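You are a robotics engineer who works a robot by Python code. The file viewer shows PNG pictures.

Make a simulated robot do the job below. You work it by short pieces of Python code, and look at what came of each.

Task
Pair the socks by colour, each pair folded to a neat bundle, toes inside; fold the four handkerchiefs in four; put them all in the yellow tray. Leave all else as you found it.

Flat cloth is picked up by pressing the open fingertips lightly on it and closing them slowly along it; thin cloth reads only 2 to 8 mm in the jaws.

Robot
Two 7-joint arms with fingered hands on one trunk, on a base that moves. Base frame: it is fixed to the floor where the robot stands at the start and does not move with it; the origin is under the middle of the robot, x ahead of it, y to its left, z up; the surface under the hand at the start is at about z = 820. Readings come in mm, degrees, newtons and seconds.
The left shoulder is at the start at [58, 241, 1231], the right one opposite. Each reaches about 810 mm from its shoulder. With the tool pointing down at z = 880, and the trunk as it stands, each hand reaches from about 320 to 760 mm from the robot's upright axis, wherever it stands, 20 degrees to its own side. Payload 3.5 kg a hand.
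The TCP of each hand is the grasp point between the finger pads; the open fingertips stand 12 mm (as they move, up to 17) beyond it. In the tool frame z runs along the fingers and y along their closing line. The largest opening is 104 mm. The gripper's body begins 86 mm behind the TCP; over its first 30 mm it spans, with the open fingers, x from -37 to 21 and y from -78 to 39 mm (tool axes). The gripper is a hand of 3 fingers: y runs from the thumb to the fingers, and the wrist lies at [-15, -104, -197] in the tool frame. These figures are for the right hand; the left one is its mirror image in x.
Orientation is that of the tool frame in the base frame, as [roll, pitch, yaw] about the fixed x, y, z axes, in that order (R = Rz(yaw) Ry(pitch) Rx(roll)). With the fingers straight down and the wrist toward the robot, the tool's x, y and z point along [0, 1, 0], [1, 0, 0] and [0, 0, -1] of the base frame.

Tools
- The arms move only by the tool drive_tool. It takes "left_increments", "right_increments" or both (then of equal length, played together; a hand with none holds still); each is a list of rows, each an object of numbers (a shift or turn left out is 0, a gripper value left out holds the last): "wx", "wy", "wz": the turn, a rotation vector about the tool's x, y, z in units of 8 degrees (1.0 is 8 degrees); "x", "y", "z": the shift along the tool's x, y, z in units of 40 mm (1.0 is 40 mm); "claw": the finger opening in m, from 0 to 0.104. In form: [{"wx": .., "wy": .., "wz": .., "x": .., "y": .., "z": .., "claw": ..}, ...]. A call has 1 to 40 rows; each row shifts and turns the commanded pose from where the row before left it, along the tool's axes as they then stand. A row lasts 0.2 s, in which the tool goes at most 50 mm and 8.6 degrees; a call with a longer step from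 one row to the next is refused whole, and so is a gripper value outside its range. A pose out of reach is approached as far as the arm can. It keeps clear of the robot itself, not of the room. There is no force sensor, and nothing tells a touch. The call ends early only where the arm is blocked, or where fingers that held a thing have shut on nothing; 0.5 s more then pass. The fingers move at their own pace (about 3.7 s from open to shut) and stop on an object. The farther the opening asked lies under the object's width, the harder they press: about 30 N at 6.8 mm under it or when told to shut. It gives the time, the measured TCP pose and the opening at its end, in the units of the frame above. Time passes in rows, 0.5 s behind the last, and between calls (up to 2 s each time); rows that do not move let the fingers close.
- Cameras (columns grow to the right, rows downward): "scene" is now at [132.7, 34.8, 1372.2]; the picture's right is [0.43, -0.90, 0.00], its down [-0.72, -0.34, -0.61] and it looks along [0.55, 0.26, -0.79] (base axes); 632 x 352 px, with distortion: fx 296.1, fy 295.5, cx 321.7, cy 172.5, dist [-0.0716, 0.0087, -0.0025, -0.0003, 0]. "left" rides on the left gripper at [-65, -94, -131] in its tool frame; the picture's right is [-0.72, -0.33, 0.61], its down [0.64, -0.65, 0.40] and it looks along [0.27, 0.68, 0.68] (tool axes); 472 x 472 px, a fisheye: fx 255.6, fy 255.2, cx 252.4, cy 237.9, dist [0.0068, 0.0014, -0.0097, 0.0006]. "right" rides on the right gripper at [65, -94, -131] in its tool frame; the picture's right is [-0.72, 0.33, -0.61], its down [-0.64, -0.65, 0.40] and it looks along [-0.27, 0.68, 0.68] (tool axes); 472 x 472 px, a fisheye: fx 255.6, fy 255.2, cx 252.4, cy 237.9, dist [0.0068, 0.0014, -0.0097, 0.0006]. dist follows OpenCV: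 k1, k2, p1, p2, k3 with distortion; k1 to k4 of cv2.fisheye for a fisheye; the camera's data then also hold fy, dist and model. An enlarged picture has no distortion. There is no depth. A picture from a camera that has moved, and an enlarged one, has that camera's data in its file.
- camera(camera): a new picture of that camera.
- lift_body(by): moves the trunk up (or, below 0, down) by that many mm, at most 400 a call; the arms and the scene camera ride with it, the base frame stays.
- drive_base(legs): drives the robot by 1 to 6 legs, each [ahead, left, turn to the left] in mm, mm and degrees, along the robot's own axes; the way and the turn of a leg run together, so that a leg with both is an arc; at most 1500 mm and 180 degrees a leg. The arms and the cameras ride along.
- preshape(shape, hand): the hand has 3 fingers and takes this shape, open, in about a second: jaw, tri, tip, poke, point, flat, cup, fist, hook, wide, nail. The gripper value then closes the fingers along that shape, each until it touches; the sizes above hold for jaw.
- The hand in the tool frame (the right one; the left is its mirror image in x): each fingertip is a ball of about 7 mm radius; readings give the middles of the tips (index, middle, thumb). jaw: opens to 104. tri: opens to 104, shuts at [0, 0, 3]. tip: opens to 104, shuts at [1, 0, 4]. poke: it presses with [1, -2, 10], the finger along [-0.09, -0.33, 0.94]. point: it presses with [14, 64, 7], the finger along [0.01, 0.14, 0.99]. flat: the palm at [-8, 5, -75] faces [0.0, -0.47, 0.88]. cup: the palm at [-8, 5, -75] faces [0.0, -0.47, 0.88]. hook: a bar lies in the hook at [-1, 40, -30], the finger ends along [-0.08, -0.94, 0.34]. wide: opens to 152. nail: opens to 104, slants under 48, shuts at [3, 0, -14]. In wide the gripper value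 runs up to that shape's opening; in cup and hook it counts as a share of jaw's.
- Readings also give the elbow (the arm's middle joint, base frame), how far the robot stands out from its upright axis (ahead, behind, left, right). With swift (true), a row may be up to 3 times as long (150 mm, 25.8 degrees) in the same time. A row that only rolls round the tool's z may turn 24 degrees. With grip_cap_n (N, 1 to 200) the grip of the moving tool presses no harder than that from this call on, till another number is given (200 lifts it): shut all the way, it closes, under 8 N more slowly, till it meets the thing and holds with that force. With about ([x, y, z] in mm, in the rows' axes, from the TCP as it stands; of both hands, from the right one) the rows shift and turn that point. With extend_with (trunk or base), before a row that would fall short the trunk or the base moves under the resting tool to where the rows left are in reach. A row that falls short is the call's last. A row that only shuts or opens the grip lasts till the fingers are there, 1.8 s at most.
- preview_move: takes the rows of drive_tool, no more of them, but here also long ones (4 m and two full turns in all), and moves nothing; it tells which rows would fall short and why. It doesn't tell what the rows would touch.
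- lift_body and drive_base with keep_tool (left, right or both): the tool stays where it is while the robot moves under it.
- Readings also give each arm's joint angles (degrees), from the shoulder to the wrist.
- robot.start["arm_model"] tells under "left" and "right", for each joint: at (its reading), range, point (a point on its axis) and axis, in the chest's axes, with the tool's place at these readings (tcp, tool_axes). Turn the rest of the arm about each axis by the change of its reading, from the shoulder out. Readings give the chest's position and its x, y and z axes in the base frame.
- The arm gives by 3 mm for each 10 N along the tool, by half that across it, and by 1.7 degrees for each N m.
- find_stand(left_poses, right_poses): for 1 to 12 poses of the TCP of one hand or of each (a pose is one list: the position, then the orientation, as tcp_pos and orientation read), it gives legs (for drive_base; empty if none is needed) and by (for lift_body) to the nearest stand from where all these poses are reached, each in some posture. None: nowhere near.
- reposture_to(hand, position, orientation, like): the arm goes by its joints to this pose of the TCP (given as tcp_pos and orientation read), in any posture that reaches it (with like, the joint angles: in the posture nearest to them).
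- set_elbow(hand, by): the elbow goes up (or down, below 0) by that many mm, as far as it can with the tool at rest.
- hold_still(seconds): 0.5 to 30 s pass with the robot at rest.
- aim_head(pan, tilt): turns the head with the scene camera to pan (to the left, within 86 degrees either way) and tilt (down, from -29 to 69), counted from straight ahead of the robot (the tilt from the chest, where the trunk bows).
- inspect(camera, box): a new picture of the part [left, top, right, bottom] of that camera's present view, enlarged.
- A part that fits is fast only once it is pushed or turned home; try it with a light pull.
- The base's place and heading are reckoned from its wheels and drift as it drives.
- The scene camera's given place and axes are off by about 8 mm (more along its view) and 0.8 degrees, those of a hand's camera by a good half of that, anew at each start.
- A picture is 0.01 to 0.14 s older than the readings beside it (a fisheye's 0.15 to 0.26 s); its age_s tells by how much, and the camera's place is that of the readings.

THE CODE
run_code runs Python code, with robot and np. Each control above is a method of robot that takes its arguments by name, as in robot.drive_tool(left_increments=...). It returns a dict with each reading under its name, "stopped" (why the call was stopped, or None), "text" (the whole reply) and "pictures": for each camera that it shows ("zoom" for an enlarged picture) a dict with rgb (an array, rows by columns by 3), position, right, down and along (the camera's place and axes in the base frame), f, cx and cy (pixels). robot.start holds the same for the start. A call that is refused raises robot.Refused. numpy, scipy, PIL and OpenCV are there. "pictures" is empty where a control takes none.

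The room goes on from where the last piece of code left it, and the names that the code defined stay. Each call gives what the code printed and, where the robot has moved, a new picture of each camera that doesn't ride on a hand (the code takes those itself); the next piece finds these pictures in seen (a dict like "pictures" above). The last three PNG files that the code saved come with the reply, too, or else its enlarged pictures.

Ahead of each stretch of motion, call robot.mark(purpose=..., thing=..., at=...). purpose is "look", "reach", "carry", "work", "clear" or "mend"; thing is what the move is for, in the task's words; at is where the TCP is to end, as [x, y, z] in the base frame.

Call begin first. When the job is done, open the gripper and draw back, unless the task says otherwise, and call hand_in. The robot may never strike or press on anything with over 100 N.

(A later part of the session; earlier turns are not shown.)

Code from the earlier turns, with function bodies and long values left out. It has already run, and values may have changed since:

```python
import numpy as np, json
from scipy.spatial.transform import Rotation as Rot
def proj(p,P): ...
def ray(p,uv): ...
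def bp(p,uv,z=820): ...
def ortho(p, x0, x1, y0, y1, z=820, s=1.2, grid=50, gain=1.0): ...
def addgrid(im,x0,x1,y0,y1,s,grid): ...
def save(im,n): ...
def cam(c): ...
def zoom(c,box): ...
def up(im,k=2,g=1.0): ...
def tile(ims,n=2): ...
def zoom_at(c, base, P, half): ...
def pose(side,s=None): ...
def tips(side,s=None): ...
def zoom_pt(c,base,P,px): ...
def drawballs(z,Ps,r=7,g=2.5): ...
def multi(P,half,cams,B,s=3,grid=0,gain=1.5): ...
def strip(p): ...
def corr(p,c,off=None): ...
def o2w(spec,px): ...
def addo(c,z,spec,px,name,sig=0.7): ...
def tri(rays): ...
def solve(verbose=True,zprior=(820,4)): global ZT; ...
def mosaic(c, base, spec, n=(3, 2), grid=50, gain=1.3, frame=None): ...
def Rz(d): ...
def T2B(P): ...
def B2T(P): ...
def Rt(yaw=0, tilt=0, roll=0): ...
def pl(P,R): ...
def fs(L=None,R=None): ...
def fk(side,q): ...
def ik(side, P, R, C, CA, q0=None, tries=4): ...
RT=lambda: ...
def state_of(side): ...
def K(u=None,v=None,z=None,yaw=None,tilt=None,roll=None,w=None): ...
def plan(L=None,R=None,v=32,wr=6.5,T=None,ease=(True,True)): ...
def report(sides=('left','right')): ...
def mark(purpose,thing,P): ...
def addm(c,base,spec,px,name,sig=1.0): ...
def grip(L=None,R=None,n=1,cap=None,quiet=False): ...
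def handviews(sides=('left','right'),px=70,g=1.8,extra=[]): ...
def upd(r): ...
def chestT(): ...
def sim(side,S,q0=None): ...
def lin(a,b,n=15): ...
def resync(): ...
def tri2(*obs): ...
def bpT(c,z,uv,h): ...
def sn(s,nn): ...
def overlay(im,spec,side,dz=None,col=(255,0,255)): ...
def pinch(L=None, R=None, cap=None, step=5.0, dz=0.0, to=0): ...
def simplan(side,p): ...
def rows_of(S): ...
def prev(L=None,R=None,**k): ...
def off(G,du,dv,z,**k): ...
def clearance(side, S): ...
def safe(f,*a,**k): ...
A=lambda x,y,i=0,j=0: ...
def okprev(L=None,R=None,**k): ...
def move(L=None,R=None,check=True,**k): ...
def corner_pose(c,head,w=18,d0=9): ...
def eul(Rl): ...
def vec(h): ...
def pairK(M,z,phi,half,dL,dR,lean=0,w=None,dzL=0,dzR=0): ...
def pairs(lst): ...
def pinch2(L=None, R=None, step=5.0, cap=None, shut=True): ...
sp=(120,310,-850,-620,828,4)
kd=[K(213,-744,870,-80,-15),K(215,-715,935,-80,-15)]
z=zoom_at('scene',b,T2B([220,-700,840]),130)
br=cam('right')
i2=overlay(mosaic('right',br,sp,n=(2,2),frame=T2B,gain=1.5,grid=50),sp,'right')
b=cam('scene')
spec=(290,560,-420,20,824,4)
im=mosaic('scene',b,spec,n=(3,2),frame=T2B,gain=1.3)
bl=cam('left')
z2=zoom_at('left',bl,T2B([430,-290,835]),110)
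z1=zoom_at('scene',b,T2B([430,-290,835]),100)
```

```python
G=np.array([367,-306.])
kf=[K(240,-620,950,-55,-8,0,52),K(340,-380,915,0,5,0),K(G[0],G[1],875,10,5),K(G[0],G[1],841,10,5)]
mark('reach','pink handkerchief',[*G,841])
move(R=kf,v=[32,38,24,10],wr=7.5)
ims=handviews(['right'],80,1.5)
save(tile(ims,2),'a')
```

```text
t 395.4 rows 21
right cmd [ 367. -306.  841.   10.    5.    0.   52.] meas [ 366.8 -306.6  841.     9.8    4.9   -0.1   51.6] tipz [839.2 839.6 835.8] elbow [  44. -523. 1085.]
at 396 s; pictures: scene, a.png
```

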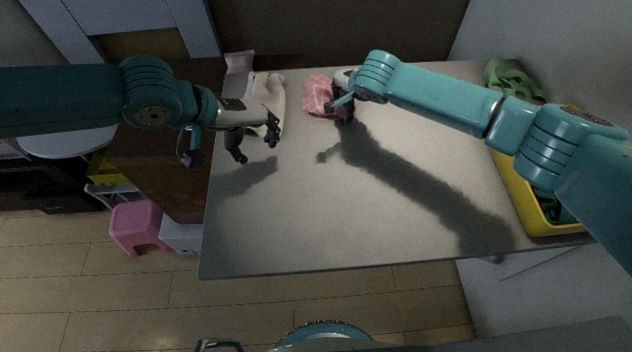

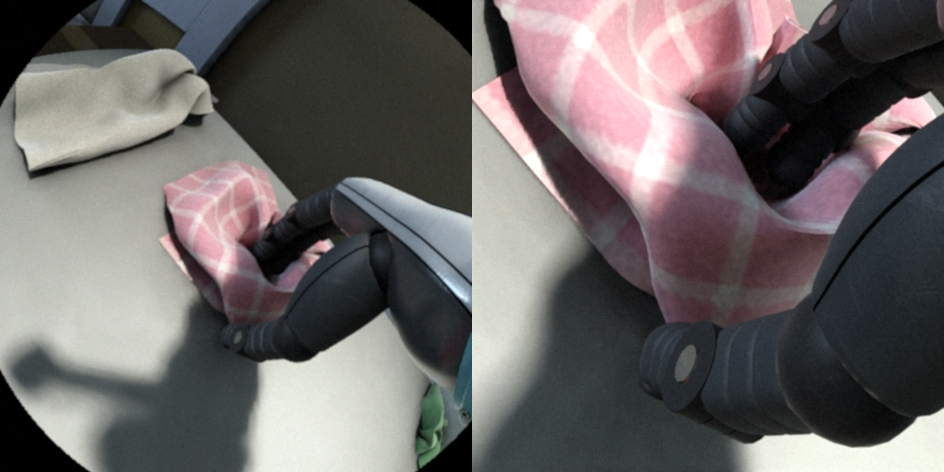

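```python
r=pinch(R=-0.3,cap=14,step=6);print(r['right_fingertips'])
mark('work','pink handkerchief',[345,-340,1085])
move(R=[K(358,-310,900),K(350,-325,1000,10,0),K(345,-340,1085,10,0)],v=[16,30,28])
ims=handviews(['right'],90,1.5)
b=cam('scene');z=zoom_at('scene',b,T2B([345,-340,960]),220)
bl=cam('left')
save(tile(ims+[up(bl['rgb'],1,1.4)],3),'a');save(up(z['rgb'],2,1.4),'b')
```

```text
t 398.5
right cmd [ 359.3 -307.4  841.    10.     5.     0.     0. ] meas [ 359.3 -308.1  841.     9.8    5.    -0.1    9.8] tipz [838.6 838.5 840.2] elbow [  40. -529. 1082.]
[[5.8, 9.9, 3.3], [-11.2, 10.1, 3.4], [0.8, -4.7, 0.4]]
t 401.3 rows 12
right cmd [ 345. -340. 1085.   10.    0.    0.    0.] meas [ 343.8 -341.2 1085.1   10.2   -0.1    0.     9.6] tipz [1081.8 1081.7 1084.7] elbow [  65. -572. 1198.]
at 403 s; pictures: scene, a.png, b.png
```

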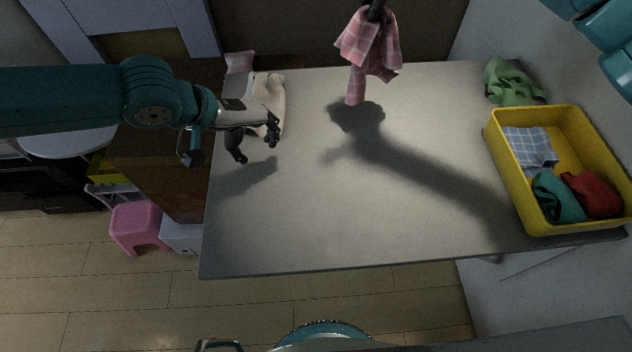

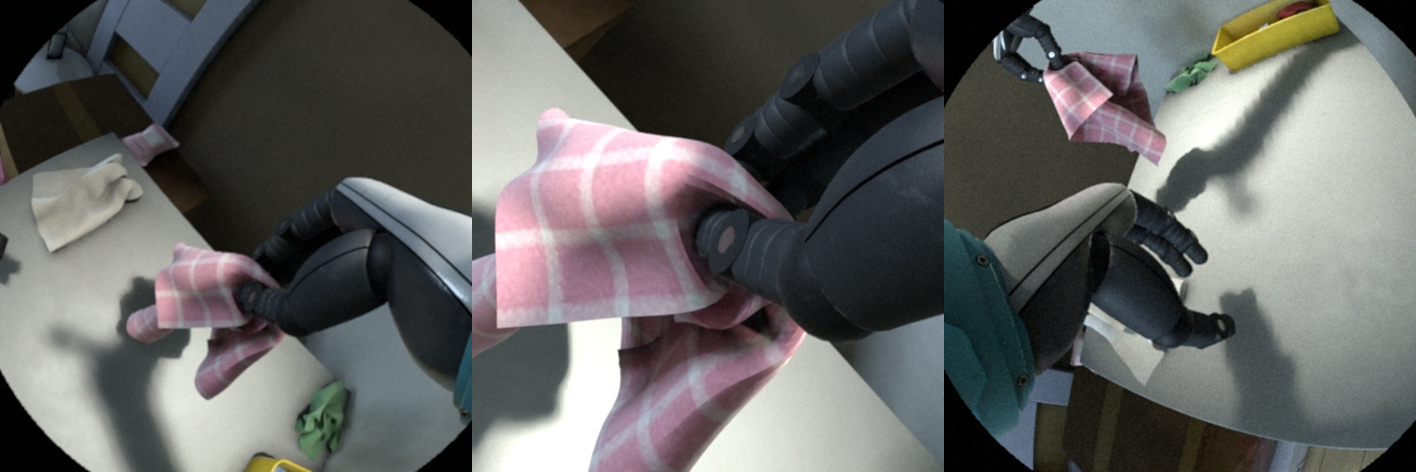

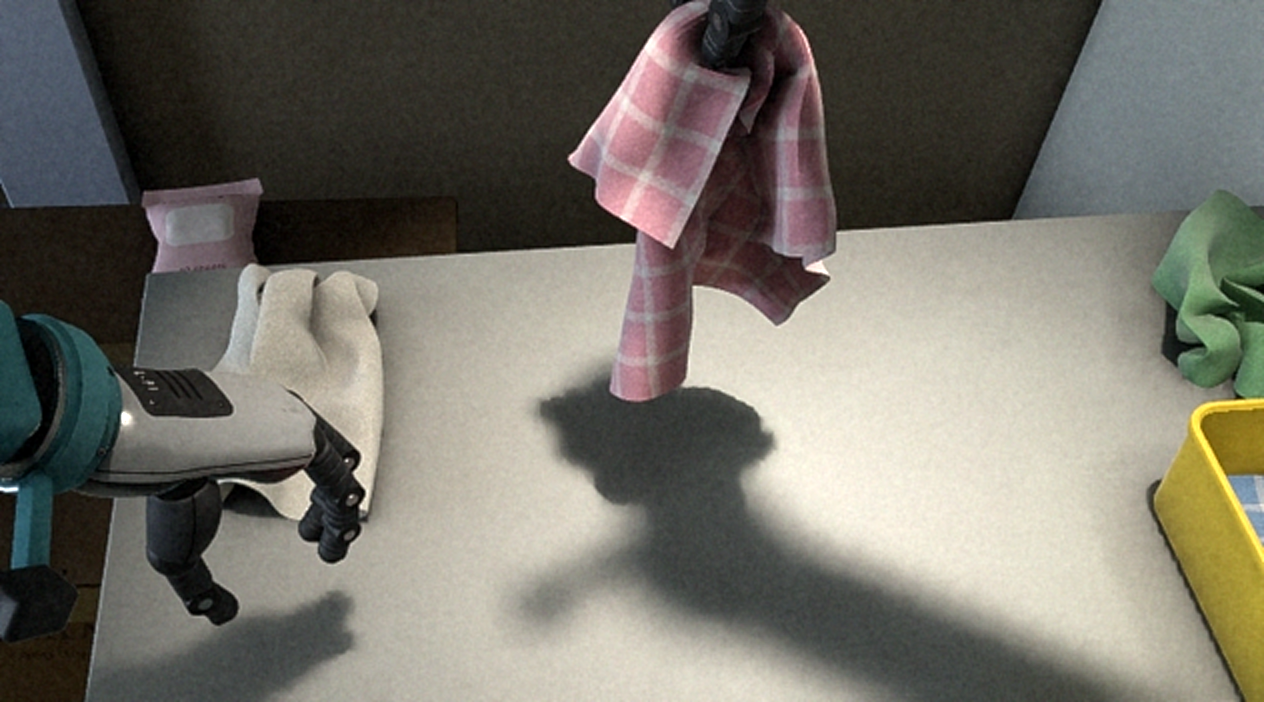

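```python
mark('work','pink handkerchief',[110,-370,862])
move(R=[K(358,-342,1045),K(315,-348,1005,10,3),K(215,-360,910,10,8),K(110,-370,862,10,10)],v=[20,24,28,24])
ims=handviews(['right'],90,1.5)
b=cam('scene')
spec=(20,420,-560,-160,824,2.6)
im=mosaic('scene',b,spec,n=(2,2),frame=T2B,gain=1.3)
bl=cam('left');z2=zoom_at('left',bl,T2B([180,-340,835]),140)
save(tile(ims+[up(z2['rgb'],1,1.4)],3),'a');save(im,'b')
```

```text
t 406.9 rows 16
right cmd [ 110. -370.  862.   10.   10.    0.    0.] meas [ 110.1 -369.6  862.1   10.1    9.8   -0.2    9.6] tipz [860.5 860.5 861.1] elbow [ -84. -679. 1074.]
at 407 s; pictures: scene, a.png, b.png
```

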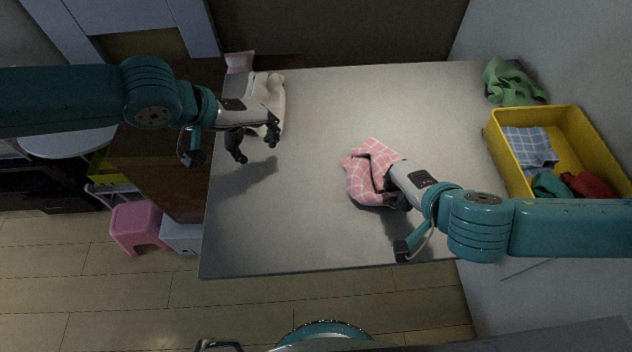

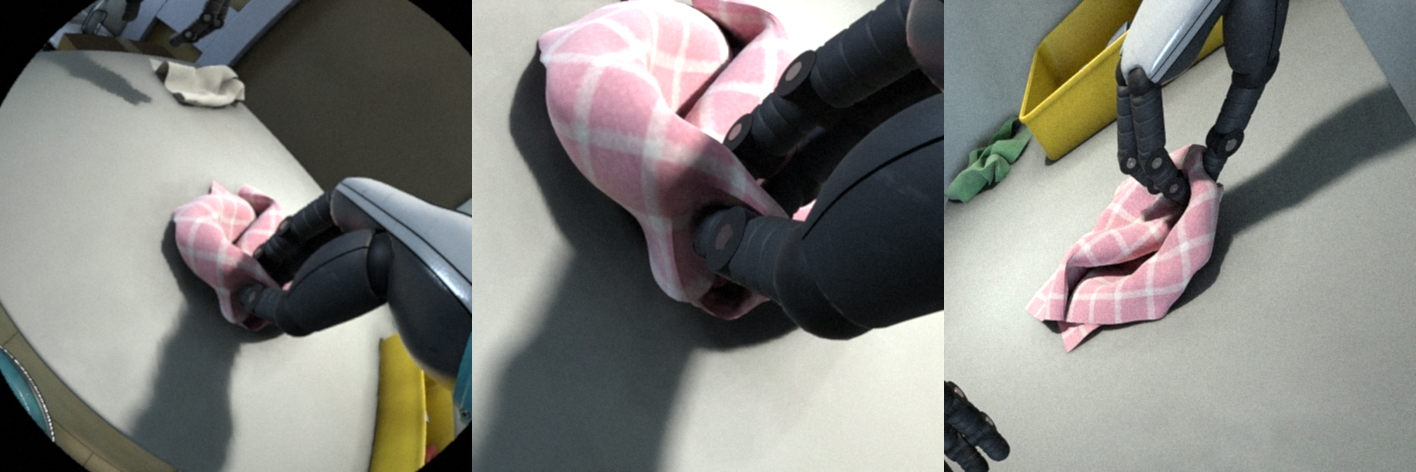

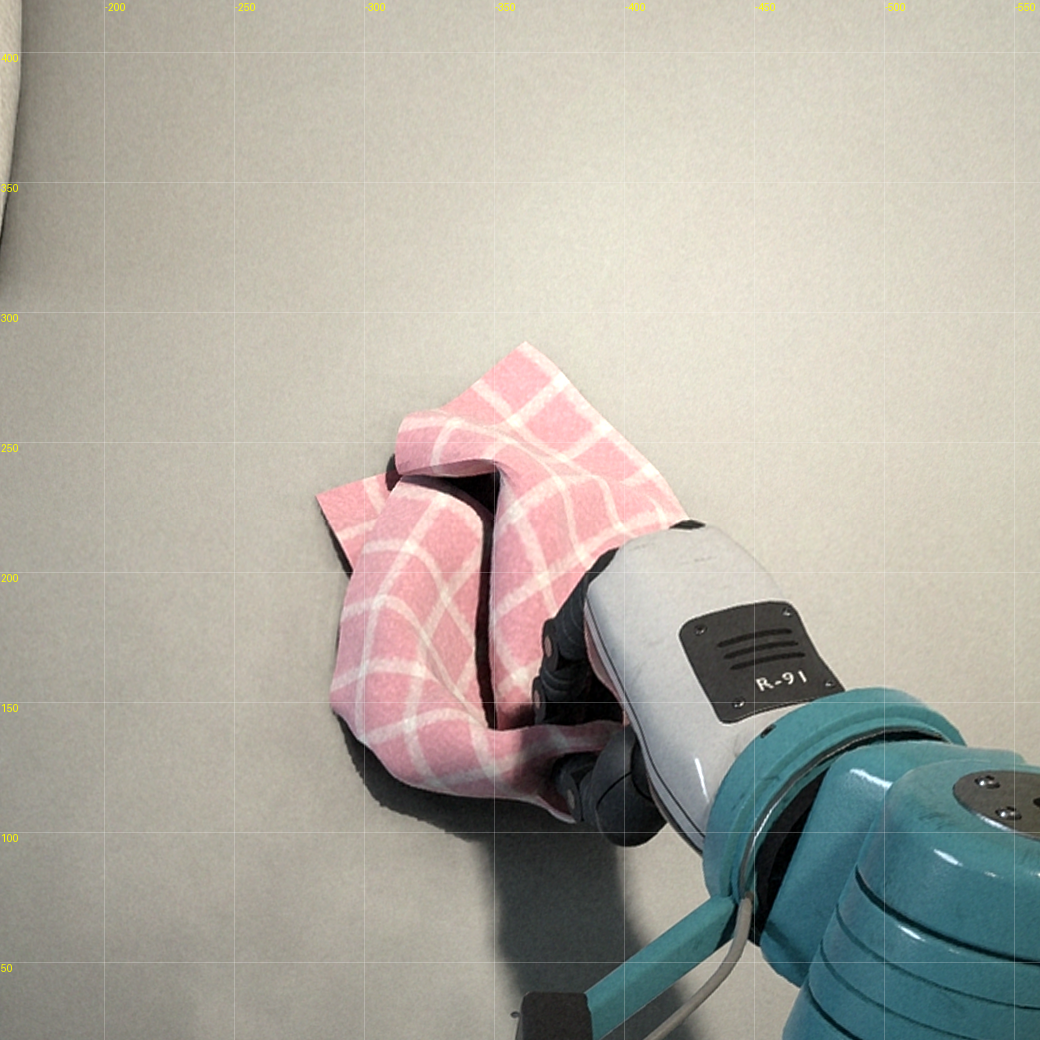

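```python
for y in (120,140,160,175):
    print(y);prev(R=[K(120,-370,900,20,0),K(200,-370,905,y-40),K(252,-355,870,y),K(252,-355,830,y)],v=30)
z1=zoom_at('scene',b,T2B([230,-340,830]),80)
z2=zoom_at('left',bl,T2B([230,-340,830]),80)
save(up(z1['rgb'],2,1.2),'a');save(up(z2['rgb'],2,1.2),'b')
```

```text
120
21 rows ['every row is in reach']
right max err 0.1 elbow v min -694.0 end [  63. -511. 1118.] q [  73.   16.  -83.   38.  113.  -81. -107.]
140
24 rows ['right hand would fall short: row 23, 24 (row 23: the arm is stretched; short by 8.0 mm and 0.0 degrees; the last pose is in reach with the trunk moved by -100.0 mm; with extend_with the robot looks for a place from which the rows are in reach)']
  at right [ 252. -355.  848.  140.    0.    0.]
right max err 7.8 elbow v min -696.0 end [  70. -413. 1129.] q [  75.    5.  -86.   19.  111.  -93. -129.]
160
28 rows ['right hand would fall short: row 25, 26, 27, 28 (row 25: the arm is stretched; short by 8.0 mm and 3.0 degrees; the last pose is in reach with the trunk moved by -150.0 mm; with extend_with the robot looks for a place from which the rows are in reach)']
  at right [ 250. -356.  878.  159.    0.    0.]
right max err 19.9 elbow v min -697.0 end [  69. -397. 1133.] q [  76.    2.  -87.   19.  104. -100. -144.]
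175
30 rows ['right hand would fall short: row 26, 27, 28, 29, 30 (row 26: the arm is stretched; short by 4.0 mm and 2.0 degrees; the last pose is in reach with the trunk moved by -150.0 mm; with extend_with the robot looks for a place from which the rows are in reach)']
  at right [ 244. -358.  886.  169.    0.    0.]
right max err 24.3 elbow v min -698.0 end [  73. -421. 1132.] q [  77.   -8.  -91.    4.   98. -104. -163.]
at 407 s; pictures: scene, a.png, b.png
```

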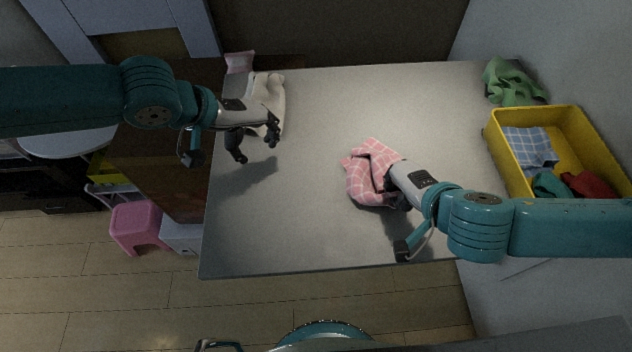

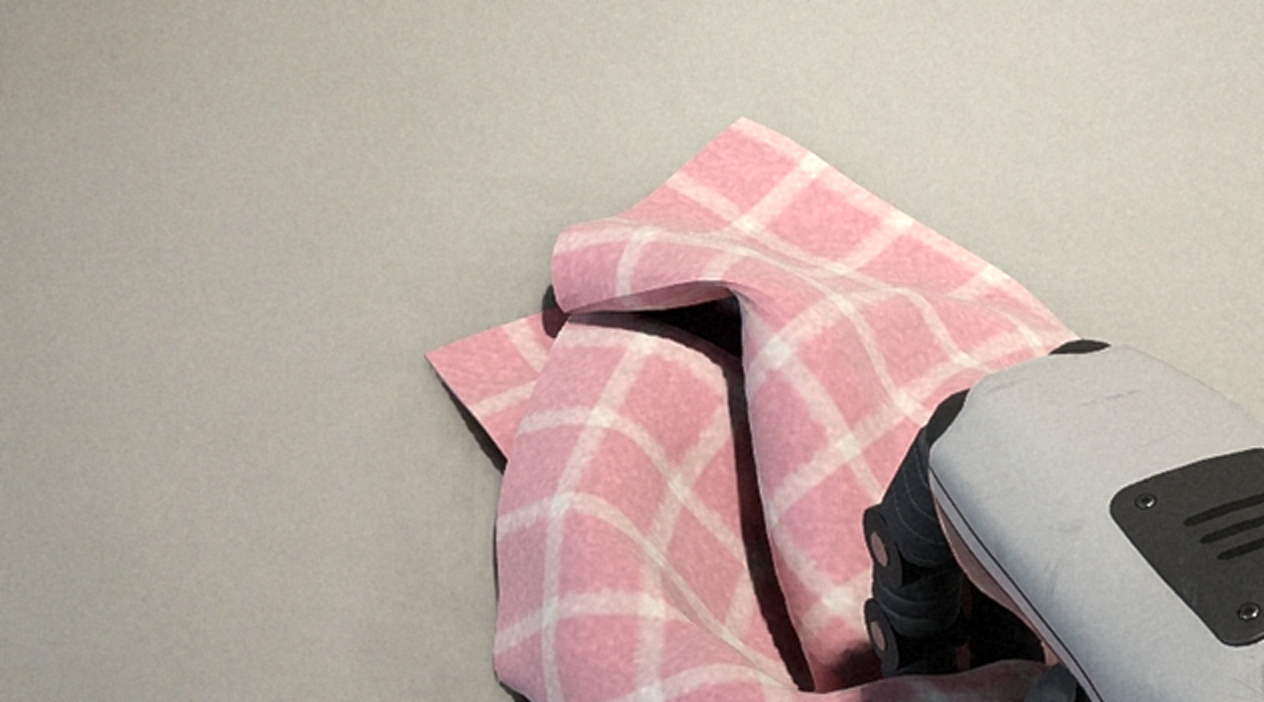

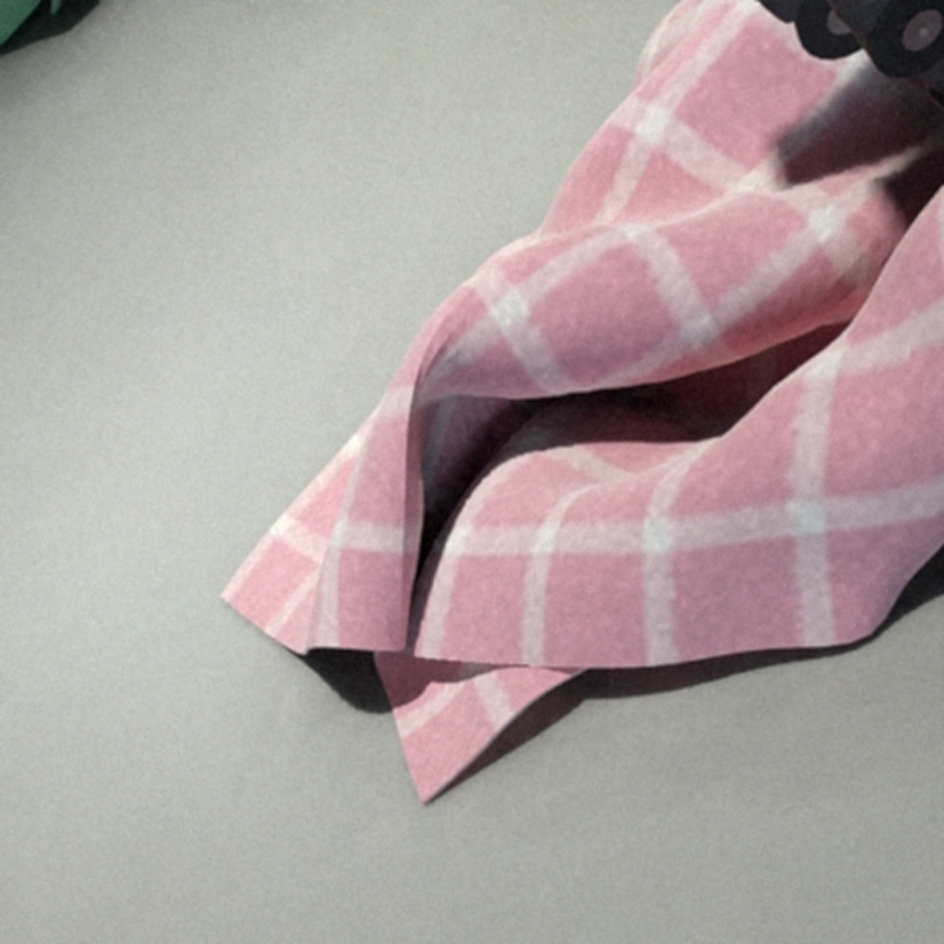

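```python
mark('work','pink handkerchief',[140,-225,850])
move(L=[K(205,-70,925,-60),K(210,-10,930,-70)],R=[K(110,-305,866,-8,5),K(140,-225,852,-30,0)],v=[22,22])
b=cam('scene')
spec=(20,420,-560,-160,824,2.6)
im=mosaic('scene',b,spec,n=(2,2),frame=T2B,gain=1.3)
br=cam('right');bl=cam('left');z2=zoom_at('left',bl,T2B([200,-300,835]),140)
save(tile([up(br['rgb'],1,1.3),up(z2['rgb'],1,1.4)],2),'a');save(im,'b')
```

```text
t 409.2 rows 9
left cmd [210. -10. 930. -70.   0.   0.  45.] meas [210.4  -9.7 929.9 -69.9   0.4   0.1  44.4] tipz [925.8 927.4 926.5] elbow [ -19.  262. 1211.]
right cmd [ 140. -225.  852.  -30.    0.    0.    0.] meas [ 140.6 -225.   852.2  -29.9    0.1   -0.1    9.6] tipz [848.9 850.5 851.8] elbow [ -21. -453.  996.]
at 409 s; pictures: scene, a.png, b.png
```

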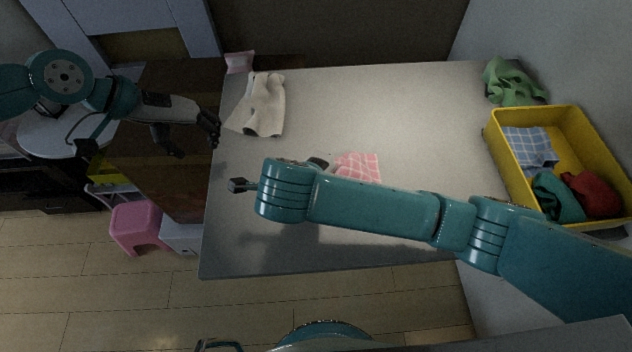

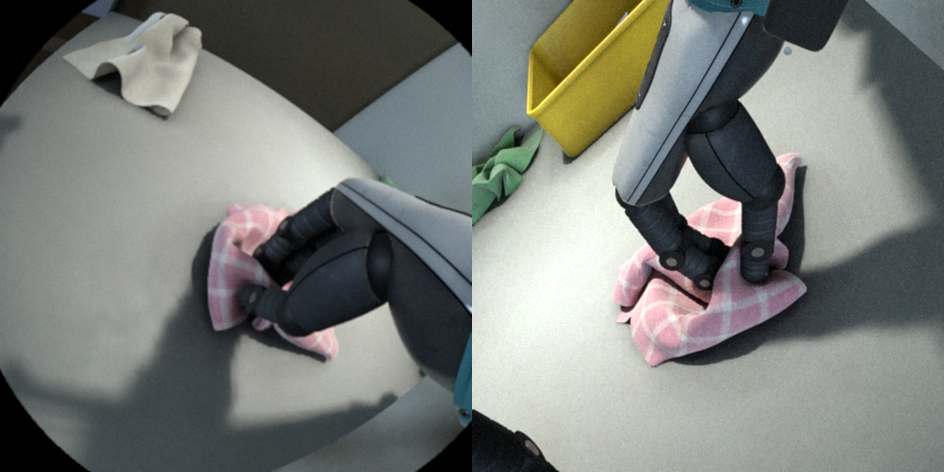

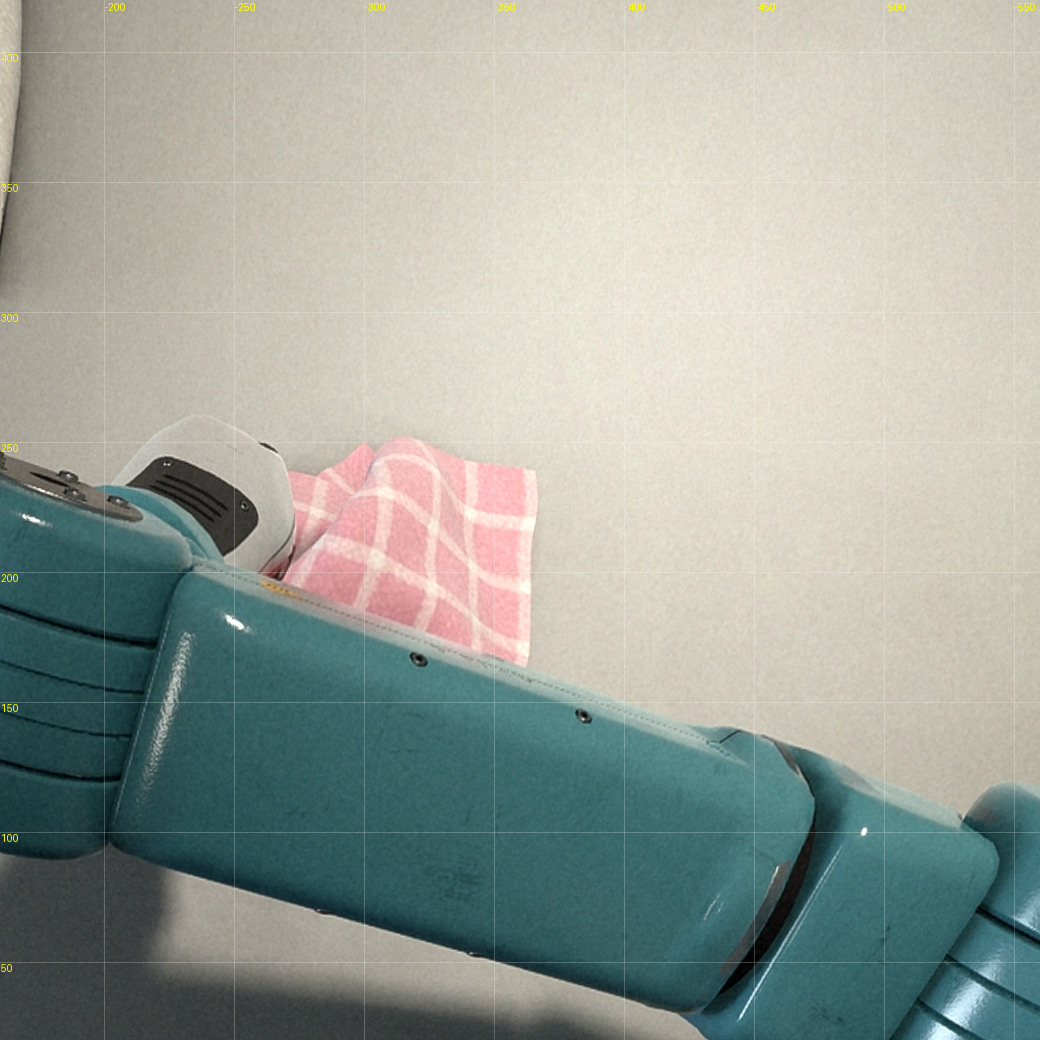

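```python
G=corner_pose((239,-366),126,34,13);print(G)
kf=[K(140,-228,885,-25,0,0,34),K(175,-300,900,40),K(G[0]+4,G[1]-8,880,112),K(G[0],G[1],868,122)]
prev(R=kf+[K(G[0],G[1],829,122)],v=30)
mark('clear','pink handkerchief',[140,-228,885])
grip(R=34,quiet=True)
mark('reach','pink handkerchief corner',[*G,829])
move(R=kf,v=[14,30,30,12],wr=8)
b=cam('scene')
spec=(60,300,-420,-160,822,4)
im=mosaic('scene',b,spec,n=(2,2),frame=T2B,gain=1.3)
br=cam('right');sp=(160,280,-400,-280,822,6)
i2=overlay(mosaic('right',br,sp,n=(1,1),frame=T2B,gain=1.4,grid=10),sp,'right')
save(overlay(im,spec,'right'),'a');save(i2,'b')
```

```text
[ 217.25 -336.07]
27 rows ['every row is in reach']
right max err 0.4 elbow v min -645.0 end [  58. -544. 1128.] q [  76.   23.  -94.   56.  120.  -72. -100.]
t 416.2 rows 26
right cmd [ 217.3 -336.1  868.   122.     0.     0.    34. ] meas [ 218.3 -335.7  868.4  121.9   -0.    -0.3   34.2] tipz [864.  864.  865.3] elbow [  57. -560. 1139.]
at 416 s; pictures: scene, a.png, b.png
```

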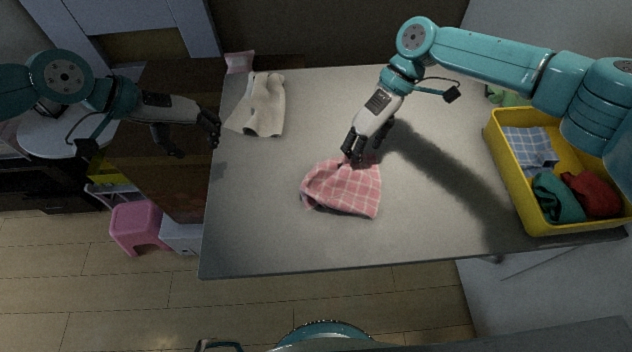

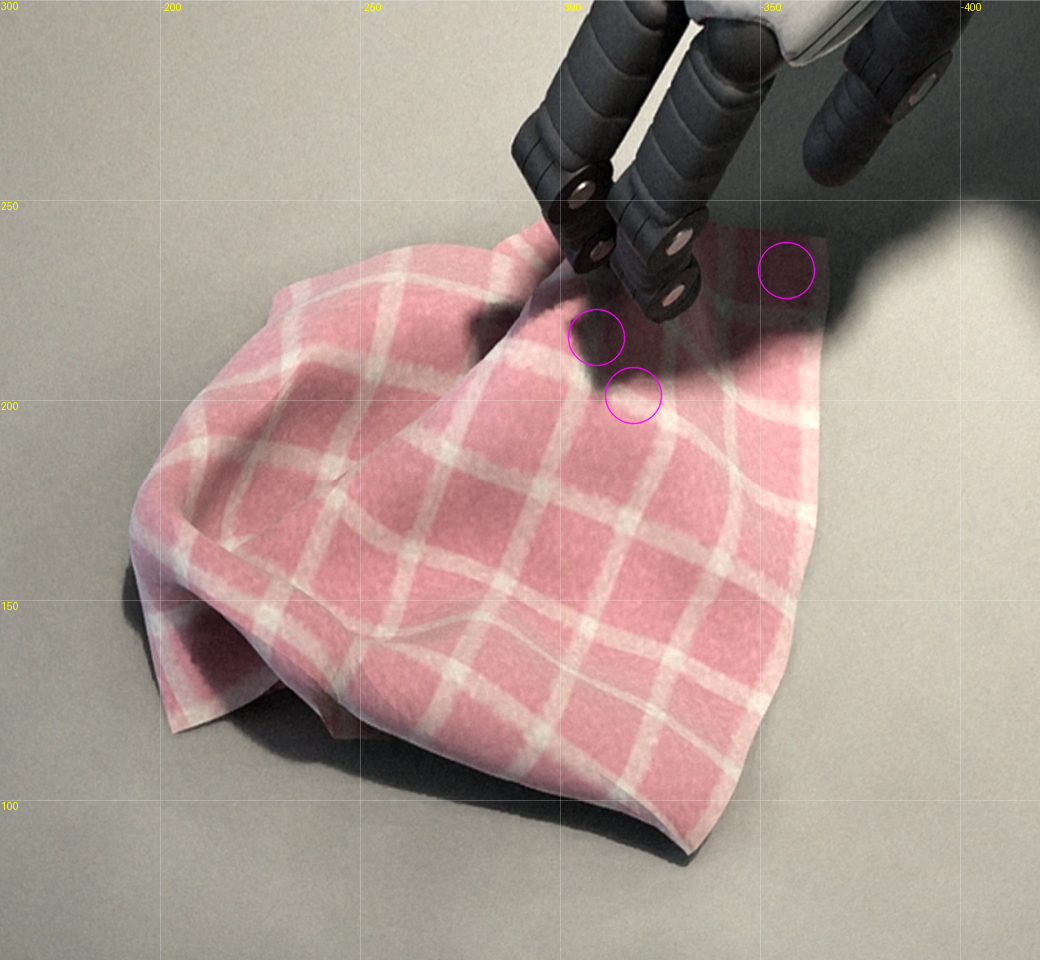

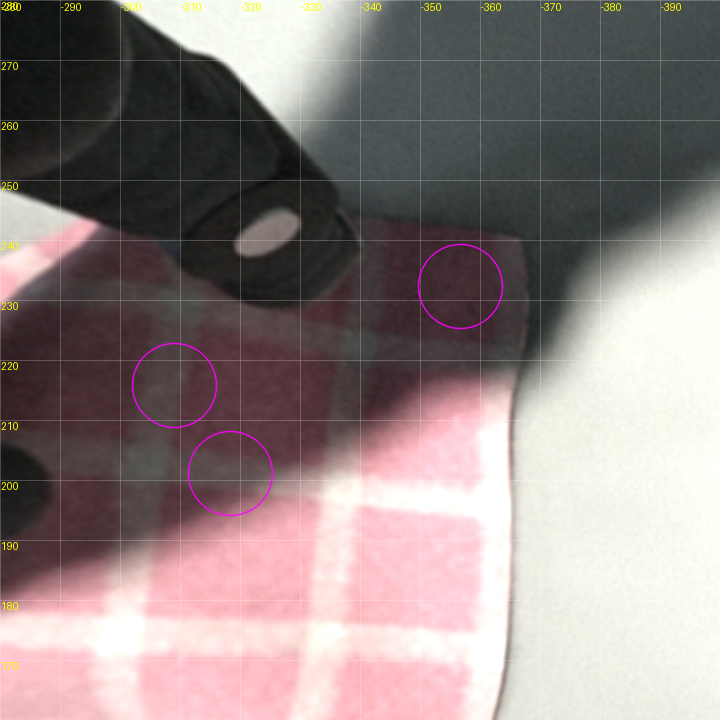

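```python
G=corner_pose((240,-366),131,30,13);print(G)
move(R=[K(G[0],G[1],846,128,0,0,30),K(G[0],G[1],829.5,128)],v=[11,7])
r=pinch(R=0,cap=12,step=4);print(r['right_fingertips'])
ims=handviews(['right'],60,2.0)
b=cam('scene');z2=zoom_at('scene',b,T2B([215,-340,825]),70)
save(tile(ims,2),'a');save(up(z2['rgb'],2,1.5),'b')
```

```text
[ 217.04 -339.59]
t 417.9 rows 6
right cmd [ 217.  -339.6  829.5  128.     0.     0.    30. ] meas [ 217.6 -338.1  833.3  128.     0.3   -0.2   30.8] tipz [828.5 831.1 830.3] elbow [  60. -533. 1124.]
t 420.5
right cmd [ 217.  -339.6  829.5  128.     0.     0.     0. ] meas [ 217.5 -338.5  831.4  128.    -0.    -0.2   10.8] tipz [829.  829.8 832.4] elbow [  59. -532. 1124.]
[[5.1, 7.3, 2.4], [-11.4, 10.2, 1.6], [1.7, -1.3, -1.0]]
at 421 s; pictures: scene, a.png, b.png
```

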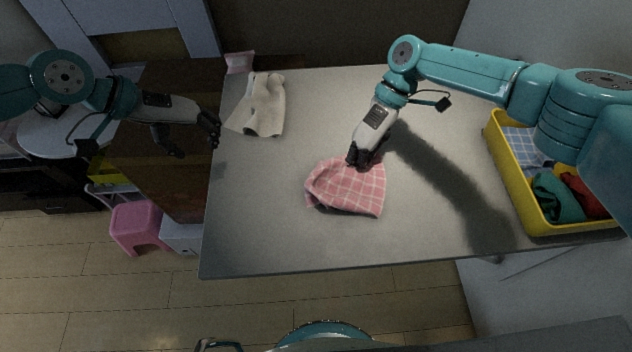

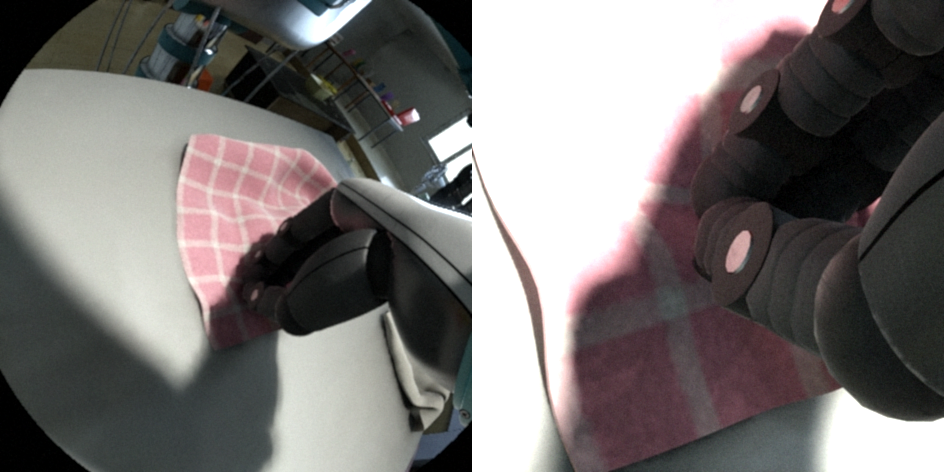

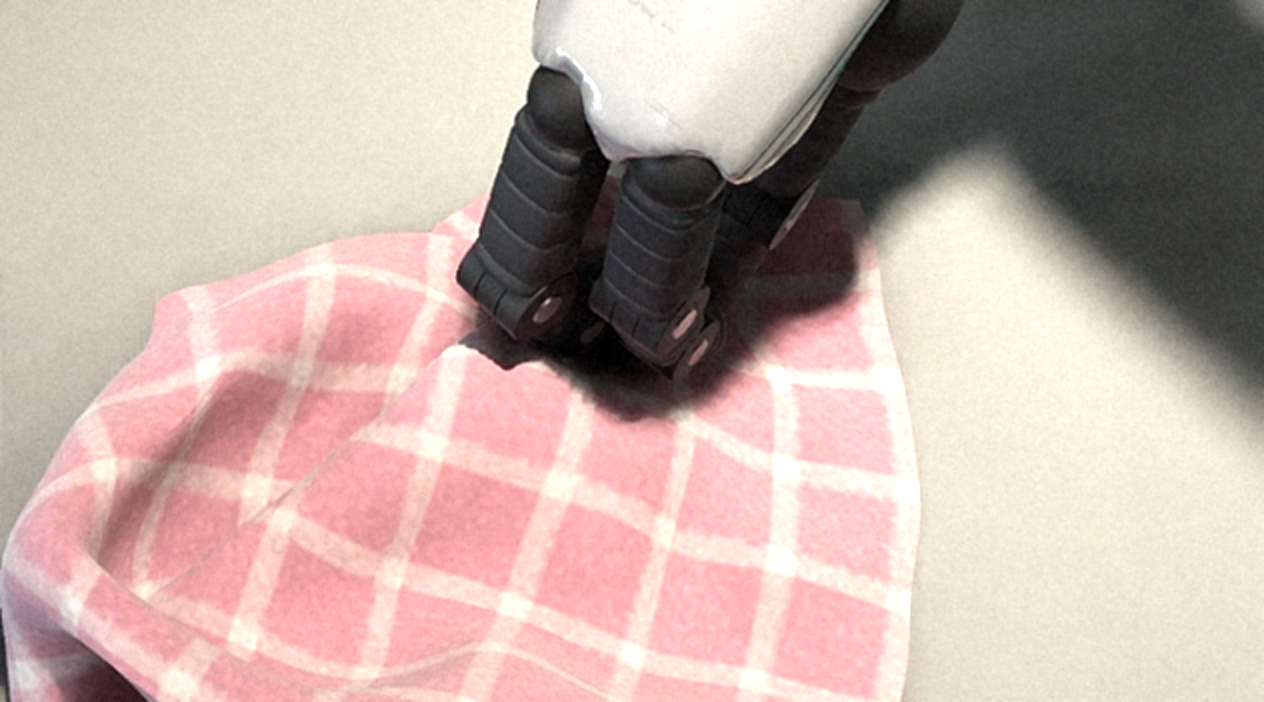

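```python
c=bpT('scene',z2,np.array([[862,200],[905,380],[800,198]])/2,821);print(c)
G=corner_pose(c[0][:2],131,36,13);print(G)
mark('mend','pink handkerchief corner',[*G,829.5])
grip(R=16,quiet=True)
move(R=[K(218,-339,843,128,2,0,36),K(G[0],G[1],846,128,4,0,36)],v=[6,4])
br=cam('right');sp=(170,290,-400,-280,822,6)
i2=overlay(mosaic('right',br,sp,n=(1,1),frame=T2B,gain=1.4,grid=10),sp,'right')
save(i2,'b')
```

```text
[[ 242.5 -378.6  821. ]
 [ 199.3 -378.7  821. ]
 [ 244.2 -366.3  821. ]]
[ 217.57 -349.92]
t 424.0 rows 7
right cmd [ 217.6 -349.9  846.   128.     4.     0.    36. ] meas [ 218.3 -349.3  845.8  128.     3.8   -0.2   35.6] tipz [843.1 843.3 840.7] elbow [  59. -538. 1125.]
at 424 s; pictures: scene, b.png
```

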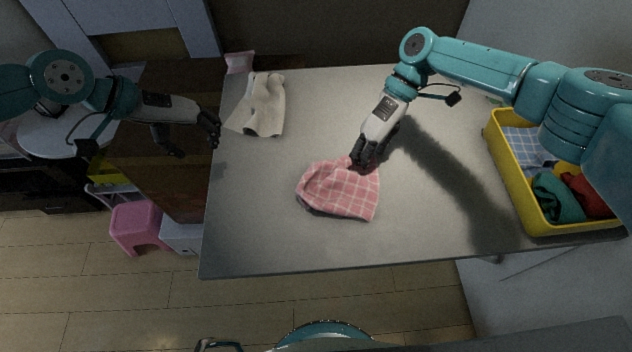

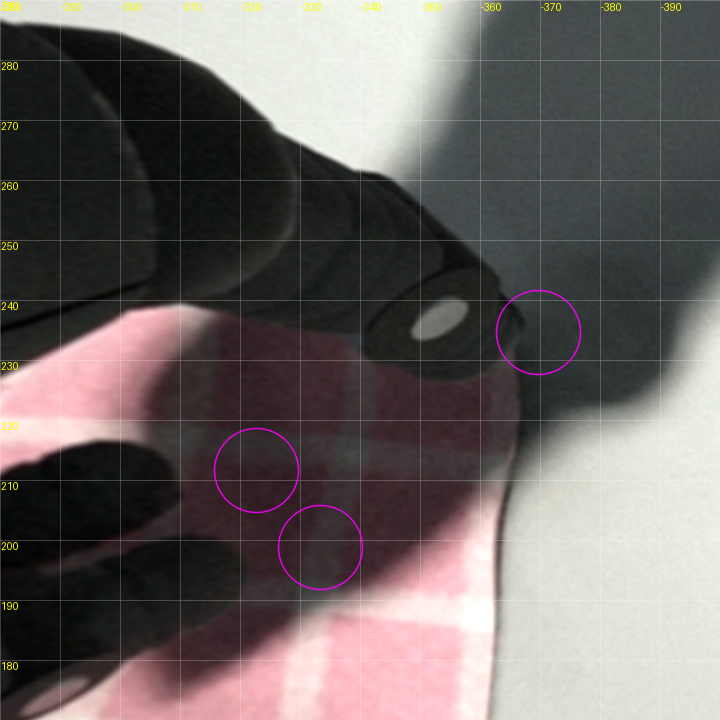

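```python
G=corner_pose((231,-366),131,36,13);print(G)
move(R=[K(G[0],G[1],843,128,2.5,0,36),K(G[0],G[1],829,128)],v=[9,7])
r=pinch(R=0.4,cap=12,step=4);print(r['right_fingertips'])
ims=handviews(['right'],60,1.6)
b=cam('scene');z2=zoom_at('scene',b,T2B([205,-335,825]),70)
save(tile(ims,2),'a');save(up(z2['rgb'],2,1.5),'b')
```

```text
[ 206.07 -337.32]
t 425.5 rows 6
right cmd [ 206.1 -337.3  829.   128.     2.5    0.    36. ] meas [ 207.4 -336.6  833.4  127.9    2.5   -0.4   35.8] tipz [830.1 830.4 828.9] elbow [  55. -540. 1119.]
t 429.5
right cmd [ 201.6 -331.6  829.   128.     2.5    0.     0. ] meas [ 203.  -331.3  830.7  128.     2.4   -0.1    9.2] tipz [829.2 828.7 831.3] elbow [  55. -541. 1117.]
[[5.1, 7.6, 1.8], [-11.1, 8.1, 2.4], [0.7, -2.5, -0.7]]
at 430 s; pictures: scene, a.png, b.png
```

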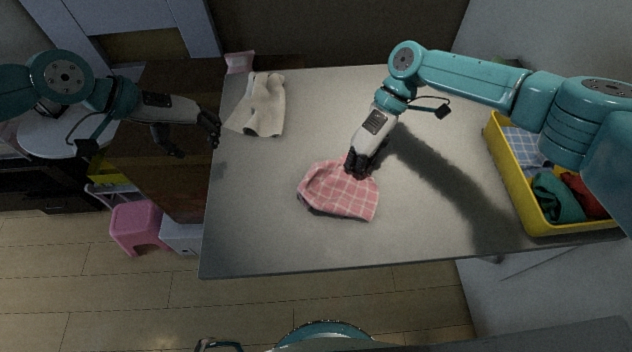

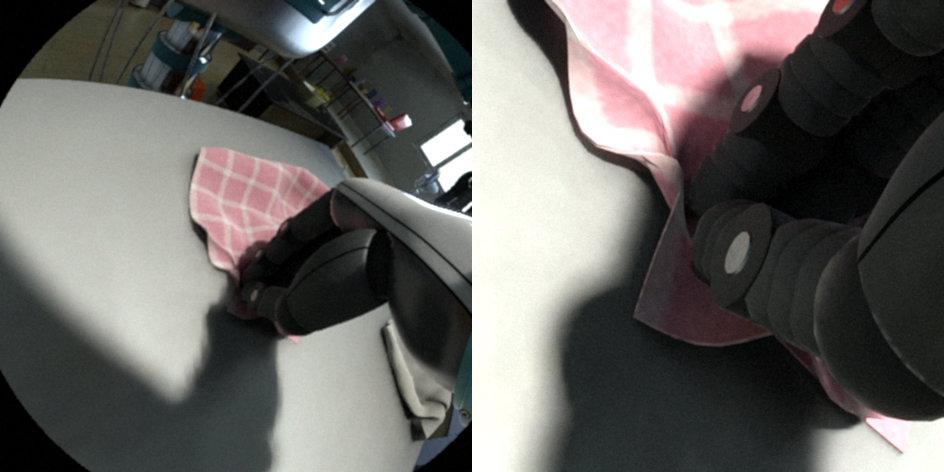

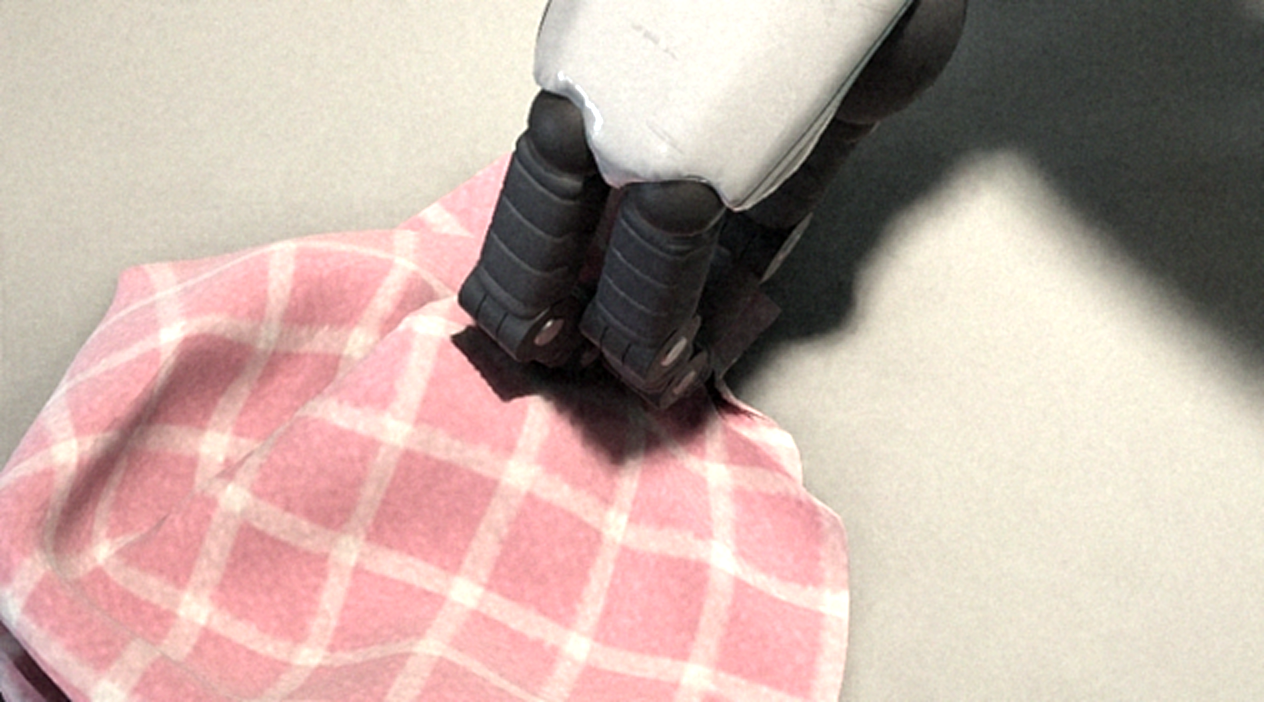

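```python
kf=[K(207,-333,865,124,0),K(250,-335,990,85),K(345,-335,1125,25)]
prev(R=kf+[K(345,-335,1085,20),K(290,-352,1015,20),K(190,-388,910,20),K(100,-422,866,20)],v=30)
mark('work','pink handkerchief',[345,-335,1125])
move(R=kf,v=[12,30,30],wr=7.5)
ims=handviews(['right'],90,1.5)
b=cam('scene');z=zoom_at('scene',b,T2B([345,-335,960]),240)
bl=cam('left');z2=zoom_at('left',bl,T2B([345,-335,980]),240)
save(tile(ims+[up(z2['rgb'],1,1.4)],3),'a');save(up(z['rgb'],2,1.4),'b')
```

```text
31 rows ['every row is in reach']
right max err 0.0 elbow v min -714.0 end [ -66. -714. 1184.] q [  83.   64. -118.  135.   16.  -54.   79.]
STOPPED stopped in row 7 (right hand): the held thing left the tool; the commanded pose is now the measured one
t: 431.1
left_tcp_pos: [494.1, 553.1, 930.1]
left_orientation: [179.6, -0.1, 35.9]
left_width: 44.4
left_shape: jaw
left_fingertips: [[-5.8, 29.6, 4.3], [10.8, 30.0, 2.7], [0.0, -30.8, 3.2]]
left_joint angles: [92.2, 55.9, -104.6, 99.8, 107.6, -40.5, -38.1]
left_elbow: [199.0, 752.0, 1211.0]
right_tcp_pos: [587.8, 244.5, 897.5]
right_orientation: [-179.8, 0.1, -138.0]
right_width: 0.0
right_shape: jaw
right_fingertips: [[5.7, 6.2, 4.4], [-11.4, 4.4, 4.7], [-0.4, -3.4, 2.4]]
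right_joint angles: [79.7, 29.8, -88.7, 70.5, 116.1, -71.9, -84.5]
right_elbow: [497.0, -36.0, 1154.0]
right joints allow a turn about the tool's z of: [230.0, -100.0]
trunk travel left (down, up): [-328.0, 426.0]
robot x, y, heading: [90.3, 226.9, 15.7]
stands out: [600.0, 240.0, 540.0, 430.0]
chest position: [124.1, 238.3, 1233.5]
chest axes: [[0.9573, 0.269, -0.1061], [-0.2705, 0.9627, 0.0001], [0.1022, 0.0286, 0.9944]]
head pan, tilt: [-5.0, 57.9]
stopped in row 7 (right hand): the held thing left the tool; the commanded pose is now the measured one
Traceback (most recent call last):
  File "code161", line 4, in <module>
    move(R=kf,v=[12,30,30],wr=7.5)
    ~~~~^^^^^^^^^^^^^^^^^^^^^^^^^^
  File "code102", line 13, in move
    return _move(L,R,**k)
  File "code13", line 64, in move
    raise RuntimeError('stopped')
RuntimeError: stopped
at 431 s; pictures: scene
```

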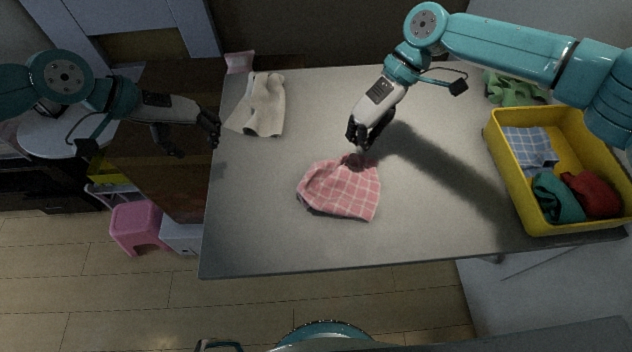

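```python
resync()
b=cam('scene')
spec=(60,300,-420,-160,822,4)
im=mosaic('scene',b,spec,n=(2,2),frame=T2B,gain=1.3)
br=cam('right');sp=(150,290,-400,-260,822,6)
i2=overlay(mosaic('right',br,sp,n=(1,1),frame=T2B,gain=1.4,grid=10),sp,'right')
z2=zoom_at('right',br,T2B([205,-335,825]),70)
save(im,'a');save(i2,'b');save(up(z2['rgb'],2,1.4),'c');report()
```

```text
left cmd [210.2 -10.5 930.1 -69.9   0.4   0.1  45. ] meas [210.2 -10.5 930.1 -69.9   0.4   0.1  44.4] tipz [926.  927.6 926.7] elbow [ -20.  261. 1211.]
right cmd [ 216.3 -333.   897.5  116.2   -0.2   -0.1    0. ] meas [ 216.3 -333.   897.5  116.2   -0.2   -0.1    0. ] tipz [893.1 892.8 895.1] elbow [  53. -578. 1154.]
at 431 s; pictures: a.png, b.png, c.png
```

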